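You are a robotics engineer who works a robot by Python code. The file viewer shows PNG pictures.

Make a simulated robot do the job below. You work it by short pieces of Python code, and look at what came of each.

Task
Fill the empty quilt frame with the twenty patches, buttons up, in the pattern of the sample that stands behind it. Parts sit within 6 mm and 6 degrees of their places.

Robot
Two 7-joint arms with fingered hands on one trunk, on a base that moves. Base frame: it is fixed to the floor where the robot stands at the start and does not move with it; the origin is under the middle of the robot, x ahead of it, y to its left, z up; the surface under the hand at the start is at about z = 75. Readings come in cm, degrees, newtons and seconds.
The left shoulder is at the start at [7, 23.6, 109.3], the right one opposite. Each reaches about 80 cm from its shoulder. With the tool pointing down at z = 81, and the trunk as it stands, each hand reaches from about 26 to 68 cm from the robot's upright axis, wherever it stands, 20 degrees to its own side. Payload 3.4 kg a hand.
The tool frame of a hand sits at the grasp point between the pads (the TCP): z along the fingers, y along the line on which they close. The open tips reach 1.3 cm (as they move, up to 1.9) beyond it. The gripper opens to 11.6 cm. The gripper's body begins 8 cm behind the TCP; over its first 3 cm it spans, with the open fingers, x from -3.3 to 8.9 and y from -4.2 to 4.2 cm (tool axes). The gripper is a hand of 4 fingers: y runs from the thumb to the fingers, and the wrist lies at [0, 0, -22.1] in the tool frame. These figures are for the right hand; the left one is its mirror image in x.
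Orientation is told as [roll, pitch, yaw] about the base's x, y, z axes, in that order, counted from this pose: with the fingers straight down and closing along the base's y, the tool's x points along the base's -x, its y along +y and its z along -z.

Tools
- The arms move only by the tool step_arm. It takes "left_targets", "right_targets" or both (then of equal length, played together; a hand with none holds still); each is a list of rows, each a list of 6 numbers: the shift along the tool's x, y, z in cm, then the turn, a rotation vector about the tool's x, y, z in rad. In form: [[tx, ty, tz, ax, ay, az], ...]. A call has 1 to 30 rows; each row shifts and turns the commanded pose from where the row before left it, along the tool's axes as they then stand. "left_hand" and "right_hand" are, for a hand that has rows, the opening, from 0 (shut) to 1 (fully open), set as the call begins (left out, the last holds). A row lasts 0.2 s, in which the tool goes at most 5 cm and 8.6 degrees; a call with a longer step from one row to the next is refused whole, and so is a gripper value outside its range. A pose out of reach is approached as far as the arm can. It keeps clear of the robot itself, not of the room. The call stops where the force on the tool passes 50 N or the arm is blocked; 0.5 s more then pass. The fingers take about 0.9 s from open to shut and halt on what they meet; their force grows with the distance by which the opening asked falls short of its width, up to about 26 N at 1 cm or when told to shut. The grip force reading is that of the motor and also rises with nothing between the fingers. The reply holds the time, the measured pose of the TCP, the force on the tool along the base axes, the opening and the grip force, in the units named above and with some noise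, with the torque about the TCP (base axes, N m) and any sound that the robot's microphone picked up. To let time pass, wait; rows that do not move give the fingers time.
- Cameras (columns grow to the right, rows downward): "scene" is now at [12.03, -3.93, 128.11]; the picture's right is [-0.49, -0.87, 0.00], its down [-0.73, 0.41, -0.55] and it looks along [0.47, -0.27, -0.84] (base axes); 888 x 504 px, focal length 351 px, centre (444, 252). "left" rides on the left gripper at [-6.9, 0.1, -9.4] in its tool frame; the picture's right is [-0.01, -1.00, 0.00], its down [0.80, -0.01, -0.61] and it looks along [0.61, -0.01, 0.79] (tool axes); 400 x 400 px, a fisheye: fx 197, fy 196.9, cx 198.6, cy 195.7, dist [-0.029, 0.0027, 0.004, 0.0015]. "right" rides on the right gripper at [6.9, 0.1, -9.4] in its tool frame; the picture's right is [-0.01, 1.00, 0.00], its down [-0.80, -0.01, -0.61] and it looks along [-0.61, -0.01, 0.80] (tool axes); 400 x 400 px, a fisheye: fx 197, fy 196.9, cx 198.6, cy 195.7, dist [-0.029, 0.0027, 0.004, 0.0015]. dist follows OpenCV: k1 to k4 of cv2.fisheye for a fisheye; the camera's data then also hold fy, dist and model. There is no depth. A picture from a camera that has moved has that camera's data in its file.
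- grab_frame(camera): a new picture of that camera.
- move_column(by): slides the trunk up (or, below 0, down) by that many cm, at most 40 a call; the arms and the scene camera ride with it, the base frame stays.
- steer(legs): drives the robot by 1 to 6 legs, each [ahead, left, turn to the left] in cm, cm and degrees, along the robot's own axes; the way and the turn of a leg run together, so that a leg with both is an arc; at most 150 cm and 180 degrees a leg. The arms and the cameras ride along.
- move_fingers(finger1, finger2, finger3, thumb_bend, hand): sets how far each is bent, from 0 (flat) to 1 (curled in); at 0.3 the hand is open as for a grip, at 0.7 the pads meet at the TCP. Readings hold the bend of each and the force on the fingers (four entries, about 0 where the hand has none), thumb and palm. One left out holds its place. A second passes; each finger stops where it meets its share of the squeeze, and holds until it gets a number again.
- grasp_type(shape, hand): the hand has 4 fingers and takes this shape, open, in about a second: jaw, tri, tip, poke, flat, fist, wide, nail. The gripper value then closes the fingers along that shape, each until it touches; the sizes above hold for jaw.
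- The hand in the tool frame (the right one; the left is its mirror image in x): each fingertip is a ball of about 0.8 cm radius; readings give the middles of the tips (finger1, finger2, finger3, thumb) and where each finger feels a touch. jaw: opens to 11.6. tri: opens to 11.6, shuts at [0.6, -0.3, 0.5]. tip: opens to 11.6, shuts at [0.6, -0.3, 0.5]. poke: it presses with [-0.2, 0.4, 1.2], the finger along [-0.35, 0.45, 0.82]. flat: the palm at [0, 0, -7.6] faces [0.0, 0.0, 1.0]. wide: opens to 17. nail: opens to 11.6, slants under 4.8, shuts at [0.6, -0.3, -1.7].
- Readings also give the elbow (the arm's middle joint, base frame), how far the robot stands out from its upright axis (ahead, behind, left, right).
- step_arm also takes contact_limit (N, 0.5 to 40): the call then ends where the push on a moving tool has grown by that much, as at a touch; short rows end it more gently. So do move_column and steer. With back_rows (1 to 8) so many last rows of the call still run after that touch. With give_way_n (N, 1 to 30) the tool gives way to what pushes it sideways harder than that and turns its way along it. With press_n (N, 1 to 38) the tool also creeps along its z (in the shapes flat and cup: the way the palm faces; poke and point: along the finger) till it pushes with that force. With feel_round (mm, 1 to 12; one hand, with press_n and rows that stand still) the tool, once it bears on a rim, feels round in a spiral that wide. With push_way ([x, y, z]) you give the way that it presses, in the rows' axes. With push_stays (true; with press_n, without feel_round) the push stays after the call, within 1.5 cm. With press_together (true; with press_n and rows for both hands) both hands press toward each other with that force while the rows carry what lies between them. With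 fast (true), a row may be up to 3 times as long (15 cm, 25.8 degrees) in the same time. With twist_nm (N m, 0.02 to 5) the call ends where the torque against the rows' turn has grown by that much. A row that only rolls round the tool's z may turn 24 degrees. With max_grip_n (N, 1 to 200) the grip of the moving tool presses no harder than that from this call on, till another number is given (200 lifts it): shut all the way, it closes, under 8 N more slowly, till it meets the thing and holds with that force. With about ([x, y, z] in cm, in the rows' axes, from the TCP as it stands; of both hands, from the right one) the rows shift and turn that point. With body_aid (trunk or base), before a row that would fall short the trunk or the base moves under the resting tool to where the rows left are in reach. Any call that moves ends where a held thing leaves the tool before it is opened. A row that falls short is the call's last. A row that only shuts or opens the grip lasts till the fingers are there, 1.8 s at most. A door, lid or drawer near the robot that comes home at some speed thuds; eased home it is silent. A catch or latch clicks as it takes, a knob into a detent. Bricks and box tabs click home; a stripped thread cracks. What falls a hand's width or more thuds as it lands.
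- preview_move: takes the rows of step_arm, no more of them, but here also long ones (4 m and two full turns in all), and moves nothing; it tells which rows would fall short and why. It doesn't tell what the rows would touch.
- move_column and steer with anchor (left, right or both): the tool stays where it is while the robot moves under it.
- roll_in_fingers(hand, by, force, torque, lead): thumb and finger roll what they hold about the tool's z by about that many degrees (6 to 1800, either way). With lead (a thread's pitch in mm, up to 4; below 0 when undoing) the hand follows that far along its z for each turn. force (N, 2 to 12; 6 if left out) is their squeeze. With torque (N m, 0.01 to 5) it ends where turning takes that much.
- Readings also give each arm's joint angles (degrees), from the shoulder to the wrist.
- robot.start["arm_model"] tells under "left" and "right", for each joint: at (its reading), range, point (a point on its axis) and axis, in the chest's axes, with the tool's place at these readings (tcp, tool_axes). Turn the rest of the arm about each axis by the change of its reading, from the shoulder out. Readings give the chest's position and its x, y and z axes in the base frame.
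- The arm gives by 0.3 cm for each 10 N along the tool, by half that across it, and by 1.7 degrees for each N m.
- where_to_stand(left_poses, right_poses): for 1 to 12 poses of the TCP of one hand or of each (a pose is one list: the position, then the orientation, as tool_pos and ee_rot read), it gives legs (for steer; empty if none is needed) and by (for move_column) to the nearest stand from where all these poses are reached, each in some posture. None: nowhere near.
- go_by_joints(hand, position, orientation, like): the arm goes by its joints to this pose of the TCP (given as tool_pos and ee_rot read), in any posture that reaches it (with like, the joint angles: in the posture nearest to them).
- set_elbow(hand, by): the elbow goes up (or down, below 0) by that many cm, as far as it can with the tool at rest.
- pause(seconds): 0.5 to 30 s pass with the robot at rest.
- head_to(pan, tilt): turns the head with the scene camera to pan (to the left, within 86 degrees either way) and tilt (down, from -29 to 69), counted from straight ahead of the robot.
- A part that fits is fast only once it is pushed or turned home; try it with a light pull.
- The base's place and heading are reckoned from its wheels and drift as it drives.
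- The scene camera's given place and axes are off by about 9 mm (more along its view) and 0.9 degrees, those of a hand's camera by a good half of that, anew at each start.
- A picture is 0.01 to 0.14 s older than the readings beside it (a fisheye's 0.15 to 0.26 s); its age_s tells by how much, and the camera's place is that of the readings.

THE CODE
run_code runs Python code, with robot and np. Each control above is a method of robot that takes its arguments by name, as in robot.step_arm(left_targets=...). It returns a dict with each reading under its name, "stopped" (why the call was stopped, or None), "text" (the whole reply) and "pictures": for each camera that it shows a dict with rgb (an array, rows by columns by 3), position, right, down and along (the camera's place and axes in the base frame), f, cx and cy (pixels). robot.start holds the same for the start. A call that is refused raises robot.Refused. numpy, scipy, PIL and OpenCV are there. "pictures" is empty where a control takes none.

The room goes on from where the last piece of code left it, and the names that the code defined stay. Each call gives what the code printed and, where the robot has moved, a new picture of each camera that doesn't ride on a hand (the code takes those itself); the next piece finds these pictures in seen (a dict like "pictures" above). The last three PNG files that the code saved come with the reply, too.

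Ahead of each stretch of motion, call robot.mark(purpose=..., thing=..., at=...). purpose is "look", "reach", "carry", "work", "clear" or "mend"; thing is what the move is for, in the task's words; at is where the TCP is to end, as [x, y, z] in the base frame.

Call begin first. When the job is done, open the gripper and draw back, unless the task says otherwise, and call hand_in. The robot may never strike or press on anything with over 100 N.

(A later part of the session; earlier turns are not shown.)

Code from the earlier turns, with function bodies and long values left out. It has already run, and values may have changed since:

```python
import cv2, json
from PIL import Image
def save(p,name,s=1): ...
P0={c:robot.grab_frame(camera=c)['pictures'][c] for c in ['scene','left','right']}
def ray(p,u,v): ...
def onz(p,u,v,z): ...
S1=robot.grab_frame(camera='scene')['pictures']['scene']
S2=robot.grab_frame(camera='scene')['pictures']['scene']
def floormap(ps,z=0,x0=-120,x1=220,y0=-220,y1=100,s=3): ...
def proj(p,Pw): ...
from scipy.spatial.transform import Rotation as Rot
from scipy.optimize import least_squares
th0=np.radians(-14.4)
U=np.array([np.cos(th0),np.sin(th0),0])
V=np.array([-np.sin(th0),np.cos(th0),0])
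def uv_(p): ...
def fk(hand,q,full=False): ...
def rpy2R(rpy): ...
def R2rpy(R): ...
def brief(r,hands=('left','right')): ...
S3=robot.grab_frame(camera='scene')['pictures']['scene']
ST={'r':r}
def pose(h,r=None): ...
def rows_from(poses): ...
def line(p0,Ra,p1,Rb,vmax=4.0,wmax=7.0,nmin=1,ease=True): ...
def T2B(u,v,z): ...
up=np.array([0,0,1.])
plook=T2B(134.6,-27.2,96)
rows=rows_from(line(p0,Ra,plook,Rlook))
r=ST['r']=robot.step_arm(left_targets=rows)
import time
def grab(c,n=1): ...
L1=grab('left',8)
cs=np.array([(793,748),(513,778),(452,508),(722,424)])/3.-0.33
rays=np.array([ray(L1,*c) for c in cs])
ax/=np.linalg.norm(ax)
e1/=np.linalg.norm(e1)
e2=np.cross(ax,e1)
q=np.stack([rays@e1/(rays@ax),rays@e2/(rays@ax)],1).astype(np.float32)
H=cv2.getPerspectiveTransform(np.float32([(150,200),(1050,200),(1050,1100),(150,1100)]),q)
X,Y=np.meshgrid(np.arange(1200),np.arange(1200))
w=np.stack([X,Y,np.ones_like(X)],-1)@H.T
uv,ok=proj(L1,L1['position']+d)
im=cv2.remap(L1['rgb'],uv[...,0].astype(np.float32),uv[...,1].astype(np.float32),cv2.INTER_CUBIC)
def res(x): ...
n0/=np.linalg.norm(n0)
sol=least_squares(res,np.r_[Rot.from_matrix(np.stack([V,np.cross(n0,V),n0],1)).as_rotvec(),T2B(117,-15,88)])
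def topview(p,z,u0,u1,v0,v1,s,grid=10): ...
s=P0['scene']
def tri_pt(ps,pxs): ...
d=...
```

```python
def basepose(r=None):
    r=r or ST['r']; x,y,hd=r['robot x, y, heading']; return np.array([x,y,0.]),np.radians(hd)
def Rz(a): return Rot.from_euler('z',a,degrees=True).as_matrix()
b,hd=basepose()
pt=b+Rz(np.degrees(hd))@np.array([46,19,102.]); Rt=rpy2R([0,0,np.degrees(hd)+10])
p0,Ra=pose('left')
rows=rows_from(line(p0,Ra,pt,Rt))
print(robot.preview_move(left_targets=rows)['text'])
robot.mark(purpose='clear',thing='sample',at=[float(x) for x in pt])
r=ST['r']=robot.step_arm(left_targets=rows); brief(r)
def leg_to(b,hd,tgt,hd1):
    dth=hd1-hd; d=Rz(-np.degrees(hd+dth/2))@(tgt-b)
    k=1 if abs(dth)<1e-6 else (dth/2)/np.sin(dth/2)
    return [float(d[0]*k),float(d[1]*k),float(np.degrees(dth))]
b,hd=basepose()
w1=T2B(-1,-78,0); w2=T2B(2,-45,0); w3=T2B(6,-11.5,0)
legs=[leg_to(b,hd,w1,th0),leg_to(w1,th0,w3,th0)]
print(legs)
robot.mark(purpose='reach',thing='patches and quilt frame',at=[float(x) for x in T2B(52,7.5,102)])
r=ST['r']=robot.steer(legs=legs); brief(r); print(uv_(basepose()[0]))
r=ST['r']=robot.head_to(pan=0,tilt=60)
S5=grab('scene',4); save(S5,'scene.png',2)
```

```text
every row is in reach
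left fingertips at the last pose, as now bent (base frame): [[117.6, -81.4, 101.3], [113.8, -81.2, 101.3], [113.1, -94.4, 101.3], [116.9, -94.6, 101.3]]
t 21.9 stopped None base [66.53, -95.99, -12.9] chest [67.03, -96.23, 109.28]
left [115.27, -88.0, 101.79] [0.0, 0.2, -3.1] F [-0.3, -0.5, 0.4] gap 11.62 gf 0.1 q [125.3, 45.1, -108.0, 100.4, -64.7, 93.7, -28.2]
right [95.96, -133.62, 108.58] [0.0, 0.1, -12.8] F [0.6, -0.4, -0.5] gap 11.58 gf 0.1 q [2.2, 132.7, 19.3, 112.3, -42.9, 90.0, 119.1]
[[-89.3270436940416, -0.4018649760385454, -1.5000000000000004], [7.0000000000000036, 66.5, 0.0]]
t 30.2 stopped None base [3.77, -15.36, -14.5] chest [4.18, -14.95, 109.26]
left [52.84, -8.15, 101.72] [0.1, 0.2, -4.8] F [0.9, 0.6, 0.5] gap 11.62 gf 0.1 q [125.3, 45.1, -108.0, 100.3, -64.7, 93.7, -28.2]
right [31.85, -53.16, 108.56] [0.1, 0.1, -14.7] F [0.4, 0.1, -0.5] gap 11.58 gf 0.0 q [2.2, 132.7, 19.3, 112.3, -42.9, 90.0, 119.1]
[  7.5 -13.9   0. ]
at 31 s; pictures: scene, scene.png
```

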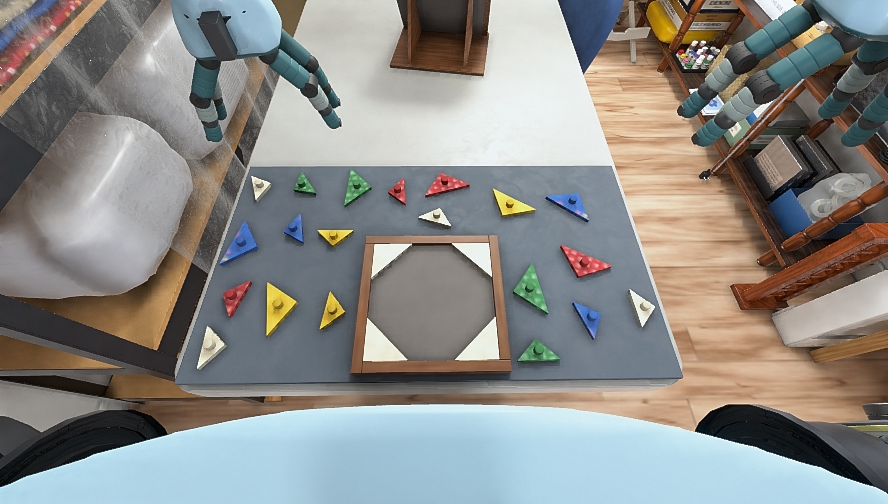

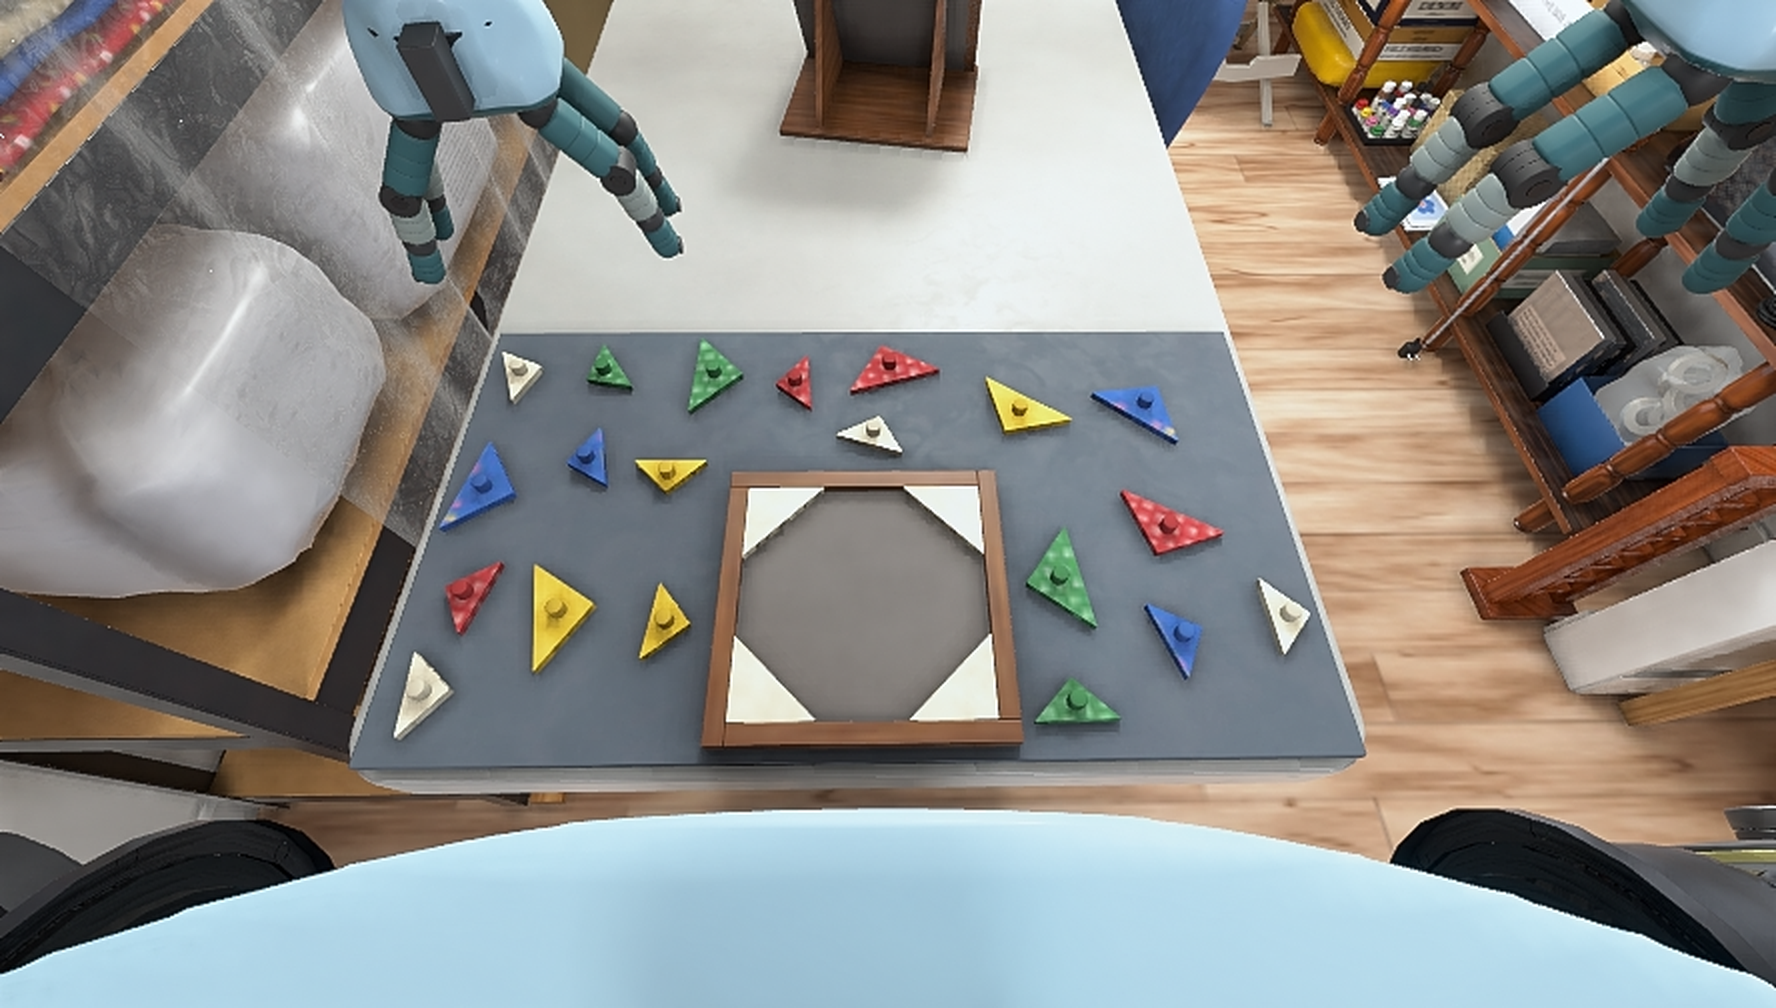

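```python
S5=grab('scene',10); L5=grab('left',8); R5=grab('right',8); r5=r
Image.fromarray(np.hstack([cv2.resize(L5['rgb'],None,fx=2.3,fy=2.3,interpolation=cv2.INTER_CUBIC),cv2.resize(R5['rgb'],None,fx=2.3,fy=2.3,interpolation=cv2.INTER_CUBIC)])).save('a.png')
Image.fromarray(S5['rgb']).crop((340,180,620,385)).resize((1680,1230),Image.BICUBIC).save('b.png')
Image.fromarray(topview(S5,76,25,77,-54,28,21)).save('c.png')
print({k:v for k,v in S5.items() if k!='rgb'})
for h,p in (('left',L5),('right',R5)):
    t,R=pose(h); print(h,R.T@(p['position']-t),R.T@p['right'],R.T@p['down'],R.T@p['along'])
```

```text
{'position': array([ 16.05, -18.09, 127.67]), 'right': array([-2.527e-01, -9.675e-01, -3.000e-04]), 'down': array([-0.8393,  0.2194, -0.4974]), 'along': array([ 0.4813, -0.1255, -0.8675]), 'f': 350.9, 'cx': 444.0, 'cy': 252.0, 'age_s': 0.116}
left [-6.99746017  0.18544474 -9.48417426] [-6.09823847e-03 -9.99899412e-01  4.33574303e-04] [ 0.79448252 -0.00516482 -0.60724038] [ 0.6072149  -0.00323538  0.79451998]
right [ 6.92692087  0.22998884 -9.48753774] [-0.0058545   0.99991447  0.00133496] [-0.79483558 -0.00383649 -0.60699579] [-0.60693234 -0.00463182  0.79483504]
at 31 s; pictures: a.png, b.png, c.png
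```

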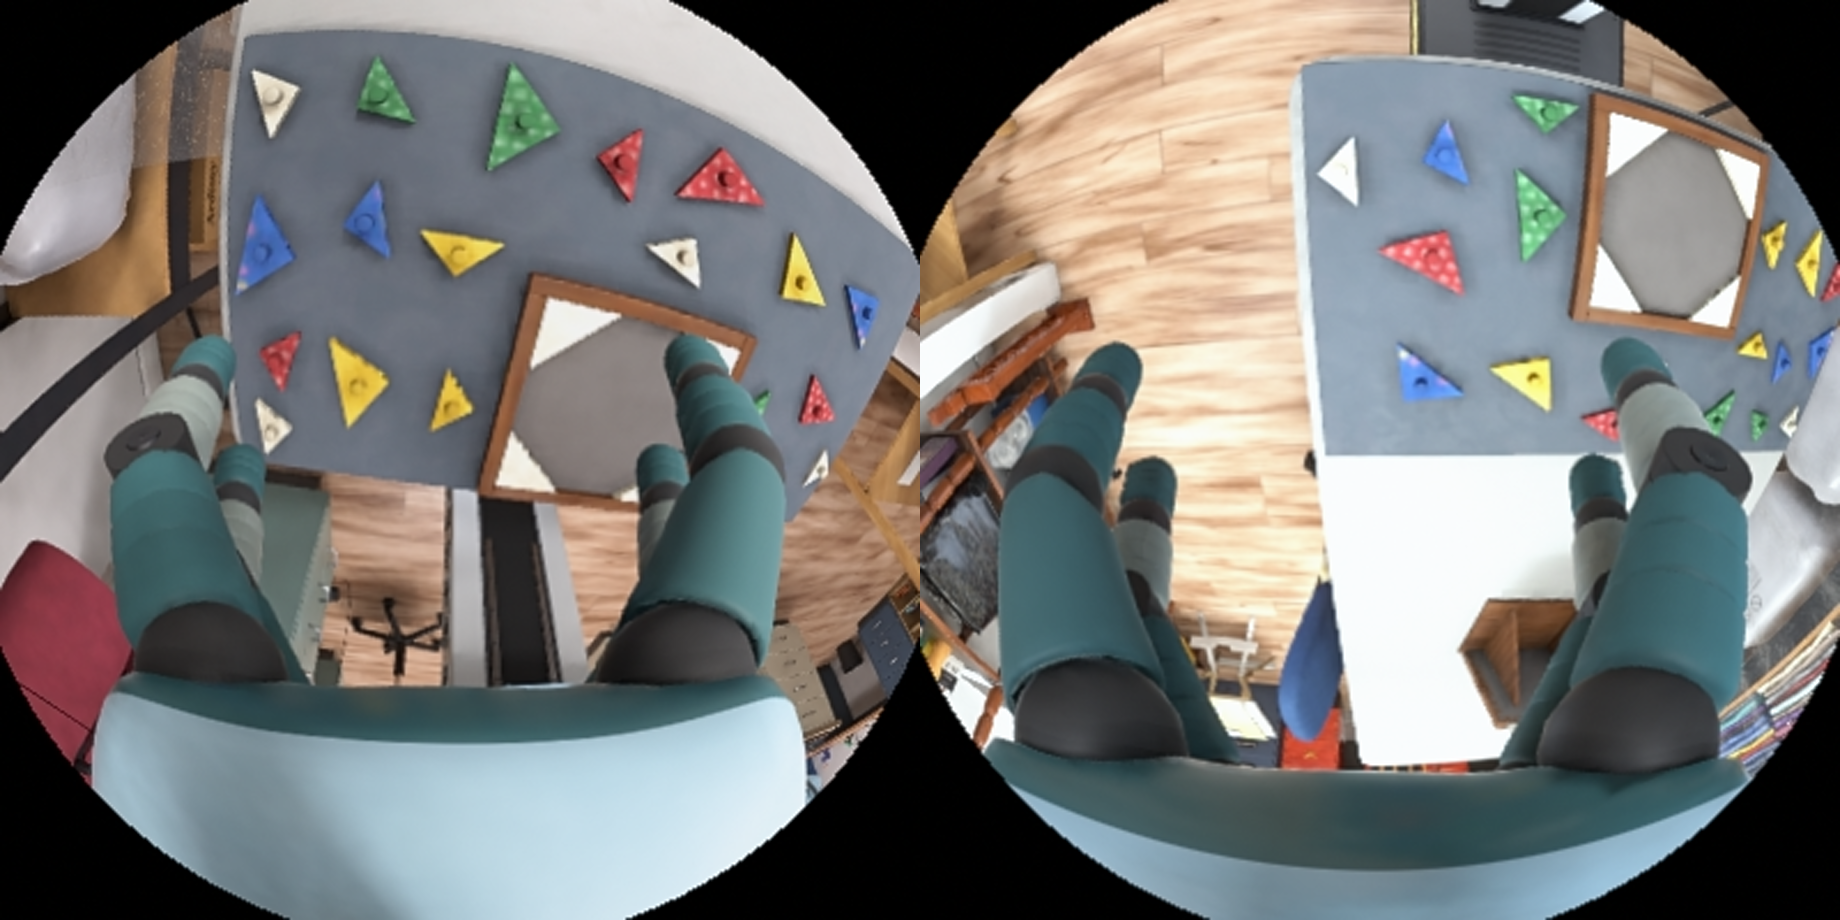

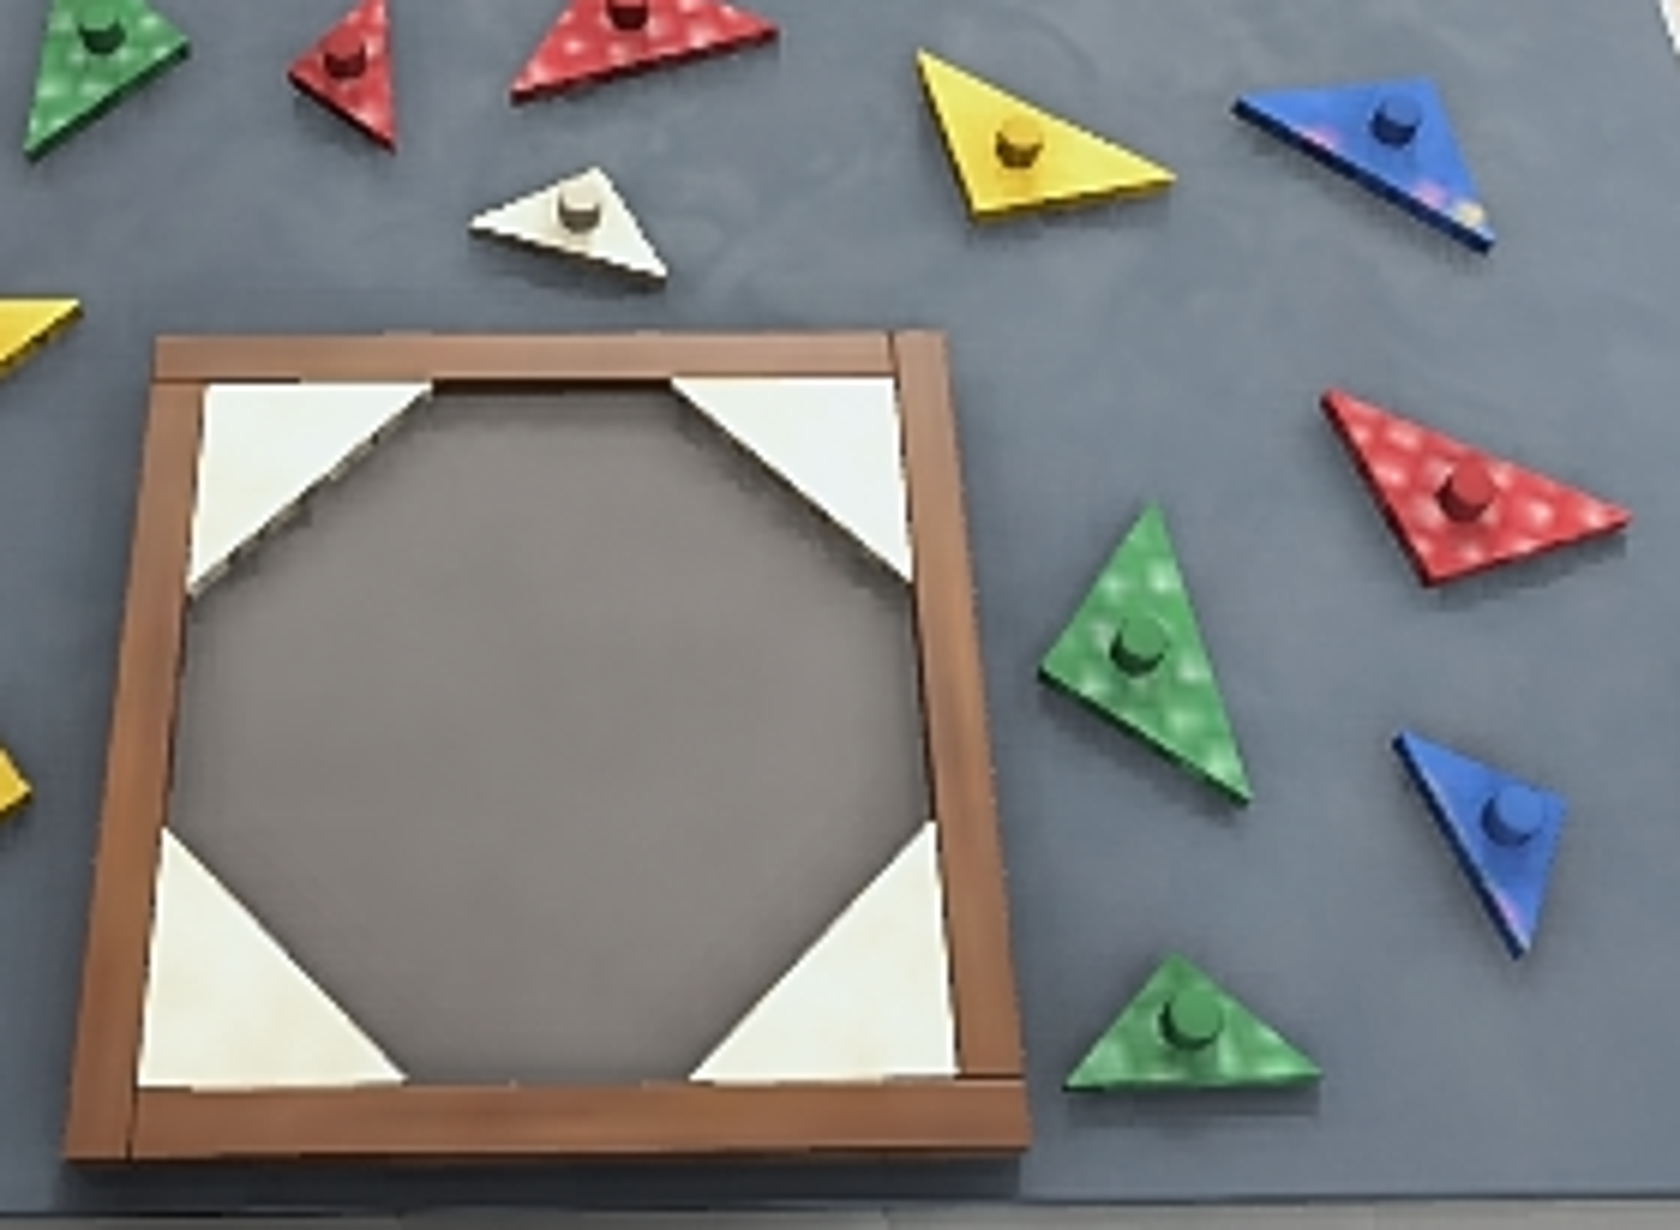

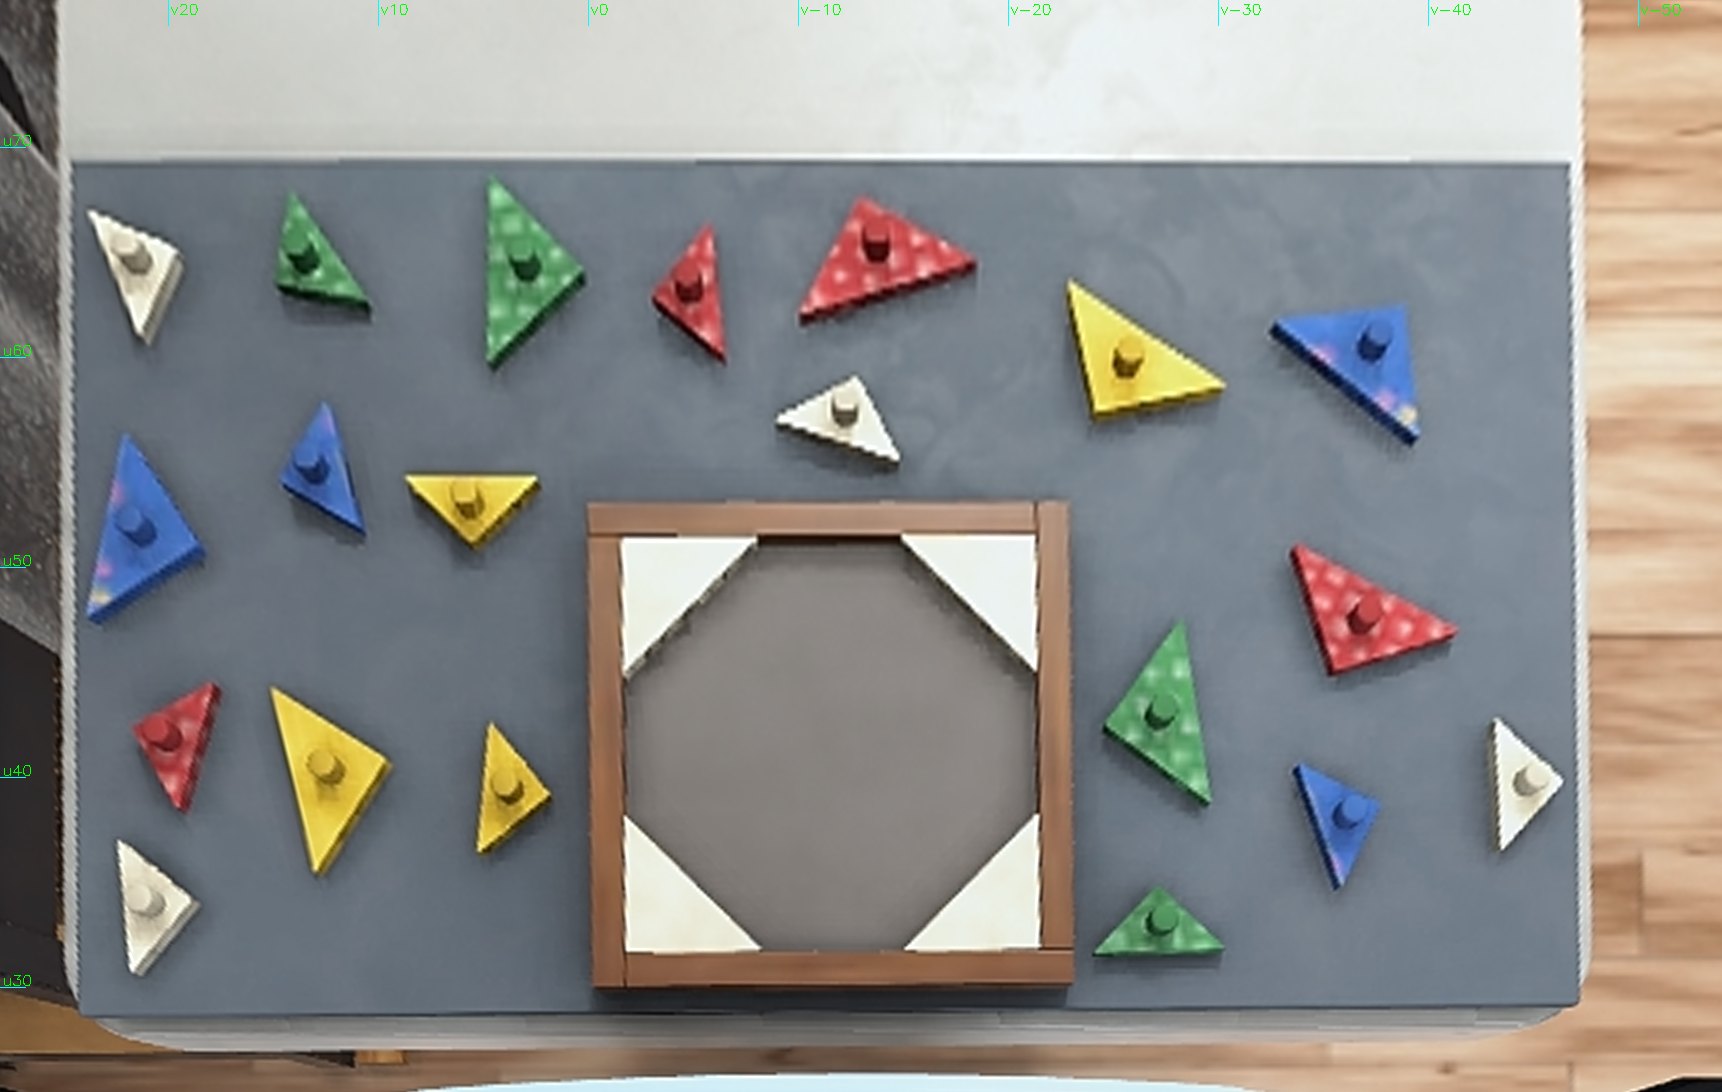

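```python
import os; print(os.cpu_count())
from scipy.ndimage import map_coordinates
# rough vertices from the top view (apex, other, other), px of c.png (21 px/cm, u1=77, v1=28)
raw={'wS1':((180,252),(88,208),(142,340)),'gS1':((275,282),(291,190),(370,305)),'gL1':((584,272),(490,175),(487,362)),'rS1':((652,295),(709,223),(725,353)),
'rL1':((862,195),(800,315),(977,259)),'yL1':((1095,413),(1069,279),(1226,384)),'bL1':((1405,306),(1272,322),(1419,436)),'wS2':((856,374),(775,418),(900,458)),
'bL2':((203,548),(124,433),(87,615)),'bS1':((279,478),(324,401),(363,526)),'yS1':((472,542),(404,477),(539,477)),'rS2':((132,730),(216,682),(180,810)),
'yL2':((388,763),(270,686),(315,873)),'yS2':((550,794),(490,722),(476,850)),'wS3':((198,902),(116,838),(130,974)),'gL2':((1104,724),(1182,620),(1211,801)),
'rL2':((1333,670),(1295,543),(1459,630)),'bS2':((1381,803),(1298,763),(1341,888)),'wS4':((1564,780),(1496,717),(1501,852)),'gS2':((1160,884),(1093,953),(1225,948))}
NAMES=list(raw); S2_=np.sqrt(2)
PP={}
for n,vs in raw.items():
    w=np.array([T2B(77-y/21,28-x/21,0)[:2] for x,y in vs]); mid=(w[1]+w[2])/2; a=w[0]-mid
    hy=w[2]-w[1]; nn=np.array([-hy[1],hy[0]]); nn*=np.sign(nn@a)/np.linalg.norm(nn)
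    rho=np.linalg.norm(hy)/2/(1+S2_)
    PP[n]=np.r_[mid+nn*rho,np.arctan2(nn[1],nn[0])]
    print(n,PP[n][:2].round(1),round(np.degrees(PP[n][2])),round(rho,2))
lib=r'''
import numpy as np, cv2
from scipy.ndimage import map_coordinates, gaussian_filter1d
from scipy.spatial.transform import Rotation as Rot
from scipy.optimize import least_squares
S2_=np.sqrt(2)
def tri_local(rho): return np.array([[S2_*rho,0],[-rho,(1+S2_)*rho],[-rho,-(1+S2_)*rho]])   # ccw, apex first
def rot2(a): return np.array([[np.cos(a),-np.sin(a)],[np.sin(a),np.cos(a)]])
def tri_world(x,rho): return tri_local(rho)@rot2(x[2]).T+x[:2]
def cam_apply(p,d):
    q=dict(p); Rm=np.stack([p['right'],p['down'],p['along']],1)
    u,_,vt=np.linalg.svd(Rm); Rm=u@vt
    q['position']=p['position']+Rm@d[:3]; R2=Rm@Rot.from_rotvec(d[3:6]).as_matrix()
    q['right'],q['down'],q['along']=R2[:,0],R2[:,1],R2[:,2]
    return q
def profiles(img,pts,nrm,Rr,step=0.25):
    # pts (n,k,2) along-edge samples, nrm (n,2) -> (n,m,3) mean profile
    s=np.arange(-Rr,Rr+1e-6,step)
    q=pts[:,:,None,:]+s[None,None,:,None]*nrm[:,None,None,:]
    n,k,m,_=q.shape
    o=cv2.remap(img,q[...,0].reshape(n*k,m).astype(np.float32),q[...,1].reshape(n*k,m).astype(np.float32),cv2.INTER_CUBIC,borderMode=cv2.BORDER_REPLICATE)
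    return s,o.reshape(n,k,m,3).mean(1)
def find_edges(img,pts,nrm,Rs,dirs=None,sig=0.5):
    s,pr=profiles(img,pts,nrm,Rs+3)
    g=gaussian_filter1d(pr,sig/0.25,axis=1,order=1)*4
    if dirs is None: mag=np.linalg.norm(g,axis=2)
    else: mag=np.maximum((g*dirs[:,None,:]).sum(2),0)
    pk=np.zeros_like(mag,bool); pk[:,1:-1]=(mag[:,1:-1]>=mag[:,:-2])&(mag[:,1:-1]>mag[:,2:])
    sc=np.where(pk&(np.abs(s)<=Rs)[None],mag*np.exp(-0.5*(s/Rs)**2)[None],0)
    i=np.clip(sc.argmax(1),1,len(s)-2); ar=np.arange(len(i))
    a,b,c=mag[ar,i-1],mag[ar,i],mag[ar,i+1]
    off=s[i]+0.25*np.clip(0.5*(a-c)/np.minimum(a-2*b+c,-1e-6),-1,1)
    return off,np.where(sc.max(1)>0,b,0),pr[ar,np.clip(i-8,0,len(s)-1)],pr[ar,np.clip(i+8,0,len(s)-1)]
def cclass(c):
    c=np.asarray(c,float); r,g,b=c[...,0],c[...,1],c[...,2]; m=c.max(-1)+1e-6
    out=np.full(r.shape,'.',dtype='<U1')
    out[(r>g*1.25)&(g>b*1.15)&(g>0.45*r)]='n'
    out[(r>g*1.6)&(r>b*1.5)&(g<b*1.3+8)]='r'
    out[(g>r*1.25)&(g>b*1.17)]='g'
    out[(b>r*1.5)&(b>g*1.3)]='b'
    out[(r>b*1.6)&(g>b*1.45)&(g>0.7*r)&(r>=g*0.95)]='y'
    out[(c.min(-1)>165)&(c.min(-1)>0.76*m)&(r>=b-6)]='w'
    return out
'''
open('lib.py','w').write(lib); exec(lib)
```

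```text
2
wS1 [67.7  4.5] -82 1.41
gS1 [65.7 -3. ] 110 1.38
gL1 [ 62.9 -13.2] -105 1.84
rS1 [ 59.9 -20.4] 83 1.29
rL1 [ 59.6 -29.5] 3 1.83
yL1 [ 51.4 -39.6] 132 1.86
bL1 [ 49.3 -51. ] -52 1.83
wS2 [ 52.5 -26.2] -32 1.29
bL2 [55.3  7.7] -116 1.83
bS1 [56.  -1.1] 93 1.29
yS1 [52.7 -7.8] 166 1.33
rS2 [45.4  8.8] 60 1.31
yL2 [42.1  1.8] -91 1.9
yS2 [39.1 -6.2] -111 1.27
wS3 [38.1 11.7] -99 1.35
gL2 [ 34.8 -37. ] 85 1.81
rL2 [ 36.8 -47.4] 138 1.83
bS2 [ 27.9 -44.4] -85 1.3
wS4 [ 27.3 -53.2] -102 1.33
gS2 [ 25.3 -34.5] -12 1.3
at 31 s; pictures: none, as the robot has not moved
```

```python
lib2=r'''
GK=['rhoS','rhoL','t','z0','zf','zb','W','Wo','c','fx','fy','fa']
TS=np.array([0.2,0.35,0.5,0.65,0.8]); TSH=np.array([0.14,0.26,0.38,0.5,0.62,0.74,0.86])
def patch_edges(x,rho,ztop,t):
    V_=tri_world(x,rho); A=[];B=[];T=[];kind=[];eid=[]
    for e in range(3):
        ts=TSH if e==1 else TS
        for lev,z in enumerate((ztop,ztop-t)):
            A.append(np.tile(np.r_[V_[e],z],(len(ts),1))); B.append(np.tile(np.r_[V_[(e+1)%3],z],(len(ts),1))); T.append(ts)
    A=np.vstack(A);B=np.vstack(B);T=np.concatenate(T)
    return A+(B-A)*T[:,None],(B-A)/np.linalg.norm(B-A,axis=1)[:,None]
PLEV=np.concatenate([np.r_[np.zeros(len(ts)),np.ones(len(ts))] for ts in (TS,TSH,TS)]).astype(int)
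PEID=np.concatenate([np.full(2*len(ts),e) for e,ts in enumerate((TS,TSH,TS))])
def frame_edges(G):
    # edges run ccw round the solid whose top they bound (outward normal on the right); kinds: 0 corner hyp,1 corner legs,2 rail inner,3 outer
    W,Wo,c=G['W'],G['Wo'],G['c']; P=[];D=[];K=[]
    segs=[((W-c,W),(W,W-c),0,np.linspace(.14,.86,9)),((W,W-c),(W,W),1,np.linspace(.2,.85,6)),((W,W),(W-c,W),1,np.linspace(.15,.8,6)),
          ((W,W-c),(W,c-W),2,np.linspace(.12,.88,7)),((Wo,-Wo),(Wo,Wo),3,np.linspace(.06,.94,16))]
    for k in range(4):
        Rm=rot2(G['fa']+k*np.pi/2)
        for a,b,kd,ts in segs:
            a=Rm@np.array(a);b=Rm@np.array(b)
            P.append(np.c_[a+(b-a)*ts[:,None]+[G['fx'],G['fy']],np.full(len(ts),G['zf'])]); D.append(np.tile(np.r_[(b-a)/np.linalg.norm(b-a),0],(len(ts),1))); K.append(np.full(len(ts),kd))
    return np.vstack(P),np.vstack(D),np.concatenate(K)
def measure(p,img,P,D,Rs,half=0.3,dirs=None):
    N=np.stack([D[:,1],-D[:,0],0*D[:,0]],1)
    uv,ok=proj(p,P); a,_=proj(p,P-D*half); b,_=proj(p,P+D*half); o,_=proj(p,P+N*0.1)
    tg=b-a; tg/=np.linalg.norm(tg,axis=1)[:,None]+1e-9; n=np.stack([tg[:,1],-tg[:,0]],1); n*=np.sign(((o-uv)*n).sum(1))[:,None]
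    pts=a[:,None]+(b-a)[:,None]*np.linspace(0,1,7)[None,:,None]
    pts=pts+(uv-(a+b)/2)[:,None]
    h,w=img.shape[:2]; ok&=(uv[:,0]>5)&(uv[:,0]<w-6)&(uv[:,1]>5)&(uv[:,1]<h-6)
    if p.get('model')=='fisheye': ok&=np.hypot(uv[:,0]-199,uv[:,1]-196)<205
    off,mag,ci,co=find_edges(img,pts,n,Rs,dirs)
    return dict(uv=uv,m=uv+n*off[:,None],n=n,off=off,mag=mag,ci=ci,co=co,ok=ok,N=N,sc=((o-uv)*n).sum(1)*10)
def sidew(p,P,n,t):
    return ((proj(p,P-np.array([0,0,t]))[0]-proj(p,P)[0])*n).sum(1)
def inmask(mask,uv):
    if mask is None: return np.zeros(len(uv),bool)
    i=np.clip(np.round(uv).astype(int),0,[mask.shape[1]-1,mask.shape[0]-1]); return mask[i[:,1],i[:,0]]>0
def handmask(p):
    c=p['rgb'].astype(float); r,g,b=c[...,0],c[...,1],c[...,2]
    teal=(g>r*1.25+3)&(b>r*1.25+3)&(np.abs(g-b)<0.17*g+3)
    m=cv2.morphologyEx(teal.astype(np.uint8),cv2.MORPH_OPEN,np.ones((5,5),np.uint8))
    if p.get('model')=='fisheye':
        m[295:]=1
        m=cv2.morphologyEx(m,cv2.MORPH_CLOSE,np.ones((61,3),np.uint8))
    return cv2.dilate(m,np.ones((9,9),np.uint8))
def draw(p,segs,s=3,crop=None,pts=None):
    im=p['rgb']; x0,y0,x1,y1=crop or (0,0,im.shape[1],im.shape[0])
    im=cv2.resize(im[y0:y1,x0:x1],None,fx=s,fy=s,interpolation=cv2.INTER_CUBIC).copy()
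    f=lambda uv:((uv-[x0,y0]+0.5)*s-0.5)
    for poly,col in segs:
        poly=np.asarray(poly); q=np.vstack([a+(b-a)*np.linspace(0,1,12 if len(poly)<12 else 2)[:,None] for a,b in zip(poly,np.roll(poly,-1,0))])
        uv,ok=proj(p,q)
        if ok.all(): cv2.polylines(im,[np.round(f(uv)*16).astype(np.int32)],True,col,1,cv2.LINE_AA,4)
    if pts is not None:
        for q in f(pts): cv2.circle(im,tuple(np.round(q*16).astype(int).tolist()),28,(255,0,255),-1,cv2.LINE_AA,4)
    return im
def z3(P2,z): return np.c_[P2,np.full(len(P2),z)]
def frame_polys(G):
    W,Wo,c=G['W'],G['Wo'],G['c']; Rm=rot2(G['fa']); f=lambda P:z3(np.array(P)@Rm.T+[G['fx'],G['fy']],G['zf'])
    return [f([(W,W),(-W,W),(-W,-W),(W,-W)]),f([(Wo,Wo),(-Wo,Wo),(-Wo,-Wo),(Wo,-Wo)]),f([(W,W-c),(W-c,W),(c-W,W),(-W,W-c),(-W,c-W),(c-W,-W),(W-c,-W),(W,c-W)])]
def circ(c,r,z,n=24):
    a=np.linspace(0,2*np.pi,n,endpoint=False); return np.c_[c[0]+r*np.cos(a),c[1]+r*np.sin(a),np.full(n,z)]
'''
open('lib2.py','w').write(lib2); exec(lib2)
fc=T2B(77-742/21,28-831/21,0)
G=dict(rhoS=1.31,rhoL=1.85,t=0.5,z0=75.5,zf=76.3,zb=75.8,W=9.8,Wo=11.35,c=6.5,fx=fc[0],fy=fc[1],fa=th0+0.006)
def rho_(n,G): return G['rho'+n[1]]
def model_segs(G,PP,names=None):
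    return [(z3(tri_world(PP[n],rho_(n,G)),G['z0']+G['t']),(0,255,255)) for n in (names or PP)]+[(q,(0,255,255)) for q in frame_polys(G)]
Image.fromarray(np.hstack([draw(L5,model_segs(G,PP),2),draw(R5,model_segs(G,PP),2)])).save('a.png')
Image.fromarray(np.hstack([handmask(L5),handmask(R5)])*255).save('b.png')
```

```text
at 31 s; pictures: a.png, b.png
```

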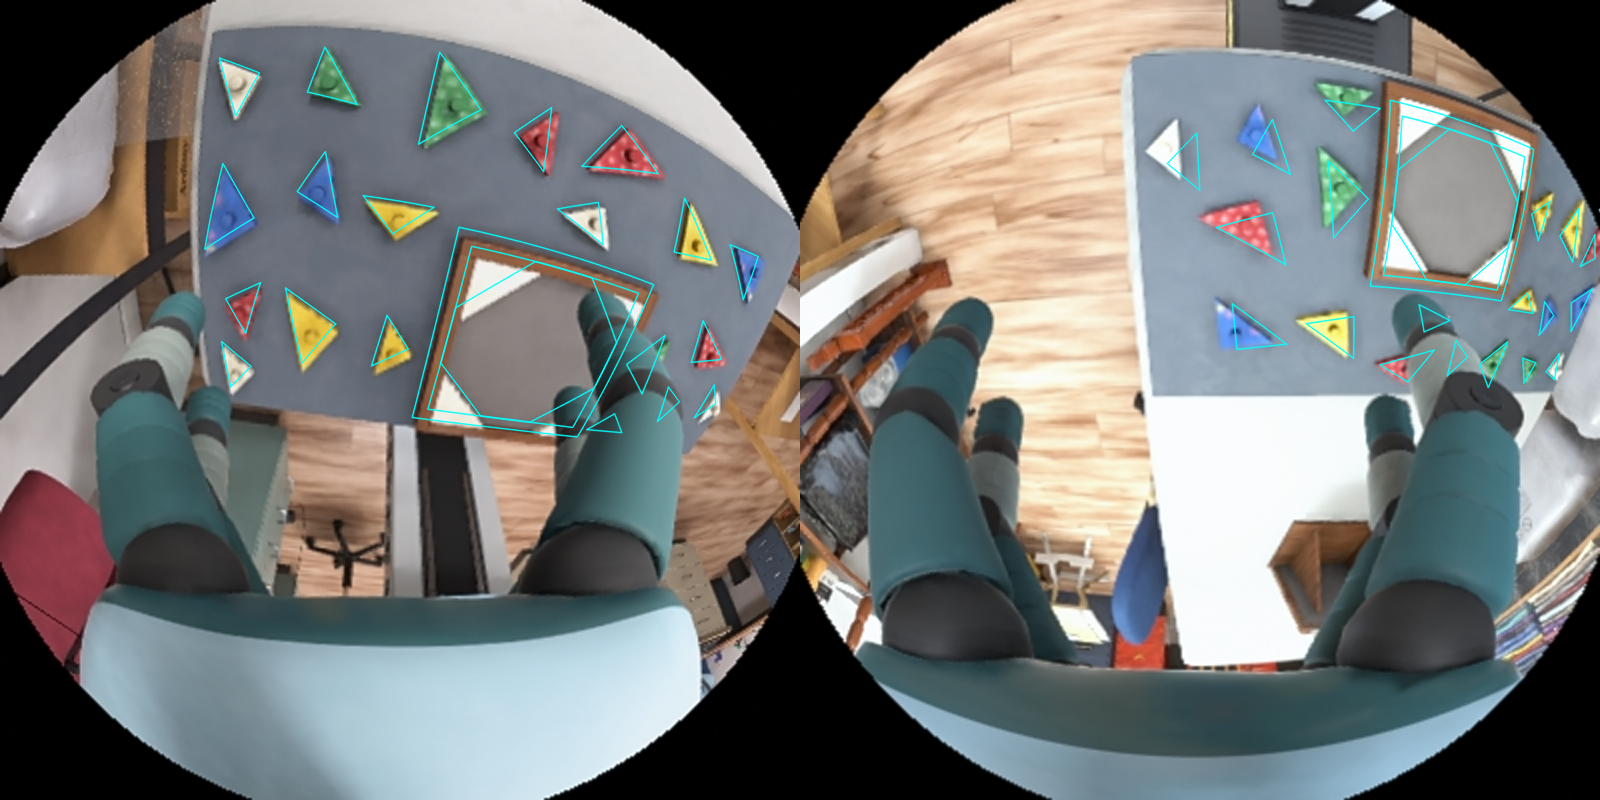

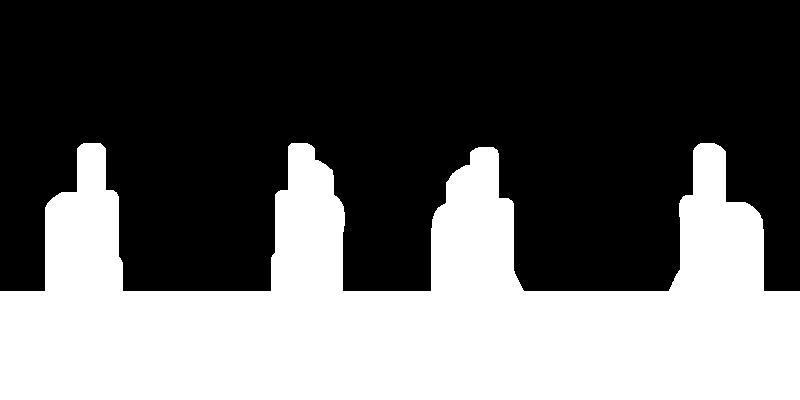

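```python
VIEWS=[dict(p=S5,cam='scene',st=0,gone=[]),dict(p=L5,cam='left',st=0,gone=[]),dict(p=R5,cam='right',st=0,gone=[]),
       dict(p=P0['scene'],cam='scene',st=1,gone=[]),dict(p=P0['left'],cam='left',st=1,gone=[]),dict(p=P0['right'],cam='right',st=1,gone=[]),
       dict(p=S1,cam='scene',st=1,gone=[]),dict(p=S2,cam='scene',st=1,gone=[])]
for v in VIEWS:
    v['mask']=handmask(v['p']); v['img']=v['p']['rgb'].astype(np.float32); v['d']=np.zeros(6)
CAL={c:np.zeros(6) for c in ('scene','left','right')}
BIAS={c:np.zeros(2) for c in ('scene','left','right')}
STD=np.array([-1.7,0.5,0.0])
def vcam(v,CAL,STD,d=None):
    p=cam_apply(v['p'],CAL[v['cam']]+(v['d'] if d is None else d))
    if v['st']==1:
        Rm=Rot.from_rotvec([0,0,STD[2]]).as_matrix(); p=dict(p)
        p['position']=Rm@p['position']+[STD[0],STD[1],0]
        for k in ('right','down','along'): p[k]=Rm@p[k]
    return p
def blobs(p):
    cl=cclass(cv2.GaussianBlur(p['rgb'],(0,0),0.8)); out=[]
    for c in 'rgby':
        m=cv2.morphologyEx((cl==c).astype(np.uint8),cv2.MORPH_CLOSE,np.ones((3,3),np.uint8))
        n,lab,stt,cen=cv2.connectedComponentsWithStats(m)
        out+=[(c,cen[i],stt[i,4]) for i in range(1,n) if stt[i,4]>40]
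    return out
def centroid3(x,rho,z): return np.r_[tri_world(x,rho).mean(0),z]
obs=[]
for vi,v in enumerate(VIEWS):
    p=vcam(v,CAL,STD); bl=blobs(p)
    for ni,n in enumerate(NAMES):
        if n[0]=='w': continue
        T3=z3(tri_world(PP[n],rho_(n,G)),75.8); uv,ok=proj(p,T3)
        if not ok.all(): continue
        area=abs(cv2.contourArea(uv.astype(np.float32))); c=uv.mean(0)
        cand=[(np.linalg.norm(b[1]-c),b) for b in bl if b[0]==n[0] and 0.75<b[2]/area<1.6]
        if cand:
            d,b=min(cand,key=lambda x:x[0])
            if d<20: obs.append((vi,ni,b[1]))
print([sum(o[0]==i for o in obs) for i in range(len(VIEWS))])
PRI={'scene':np.array([.5,.5,.8,.009,.009,.009]),'left':np.array([.3,.3,.4,.006,.006,.006]),'right':np.array([.3,.3,.4,.006,.006,.006])}
x0=np.r_[np.zeros(18),STD,75.8,np.concatenate([centroid3(PP[n],rho_(n,G),0)[:2] for n in NAMES])]
def res(x):
    cal={c:x[6*i:6*i+6] for i,c in enumerate(('scene','left','right'))}; cs=x[22:].reshape(-1,2); out=[]
    for vi,v in enumerate(VIEWS):
        o=[q for q in obs if q[0]==vi]
        out.append((proj(vcam(v,cal,x[18:21]),z3(cs[[q[1] for q in o]],x[21]))[0]-np.array([q[2] for q in o])).ravel()/0.5)
    return np.concatenate(out+[cal[c]/PRI[c] for c in cal]+[(x[22:]-x0[22:])/50])
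sol=least_squares(res,x0,loss='soft_l1',f_scale=1.5,x_scale='jac')
print(np.sqrt(np.mean(sol.fun**2))*0.5,np.median(np.abs(sol.fun))*0.5); x=sol.x
for i,c in enumerate(('scene','left','right')): CAL[c]=x[6*i:6*i+6].copy(); print(c,CAL[c][:3].round(2),np.degrees(CAL[c][3:]).round(2))
STD=x[18:21].copy(); print(STD,x[21])
zt=x[21]+0.15
# carry the patches over to the corrected scene camera
Sc=vcam(VIEWS[0],CAL,STD)
def carry(P,zold,znew):
    uv,_=proj(S5,np.r_[P[:2],zold]); return onz(Sc,uv[0],uv[1],znew)[:2]
sc=np.linalg.norm(carry(PP['wS1'],76,zt)-carry(PP['wS4'],76,zt))/np.linalg.norm(PP['wS1'][:2]-PP['wS4'][:2]); print('scale',sc)
for n in NAMES:
    a=carry(PP[n][:2]+np.array([np.cos(PP[n][2]),np.sin(PP[n][2])]),76,zt); c=carry(PP[n],76,zt); PP[n]=np.r_[c,np.arctan2(*(a-c)[::-1])]
c=carry(np.array([G['fx'],G['fy']]),76.3,zt+0.3); a=carry(np.array([G['fx']+np.cos(G['fa']),G['fy']+np.sin(G['fa'])]),76.3,zt+0.3)
G.update(fx=c[0],fy=c[1],fa=np.arctan2(*(a-c)[::-1]),z0=zt-0.5,zf=zt+0.3)
for k in ('rhoS','rhoL','W','Wo','c'): G[k]*=sc
print(G)
Image.fromarray(np.hstack([draw(vcam(VIEWS[i],CAL,STD),model_segs(G,PP),2) for i in (1,2)])).save('a.png')
Image.fromarray(draw(Sc,model_segs(G,PP),3,(170,150,690,400))).save('b.png')
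```

```text
[16, 13, 12, 16, 15, 13, 12, 8]
1.1150906870702546 0.16151904614073942
scene [ 0.31  0.57 -2.04] [0.12 0.75 0.08]
left [ 0.2   0.42 -0.1 ] [ 0.38 -0.1   0.39]
right [-0.17 -0.02  1.07] [ 0.21  0.18 -0.08]
[-1.57913413  0.55410988  0.00440482] 75.74961019106985
scale 1.0293605499417326
{'rhoS': np.float64(1.3484623204236699), 'rhoL': np.float64(1.9043170173922055), 't': 0.5, 'z0': np.float64(75.39961019106985), 'zf': np.float64(76.19961019106985), 'zb': 75.8, 'W': np.float64(10.087733389428982), 'Wo': np.float64(11.683242241838665), 'c': np.float64(6.690843574621262), 'fx': np.float64(36.54394031934656), 'fy': np.float64(-22.349998524307455), 'fa': np.float64(-0.2530320567465508)}
at 31 s; pictures: a.png, b.png
```

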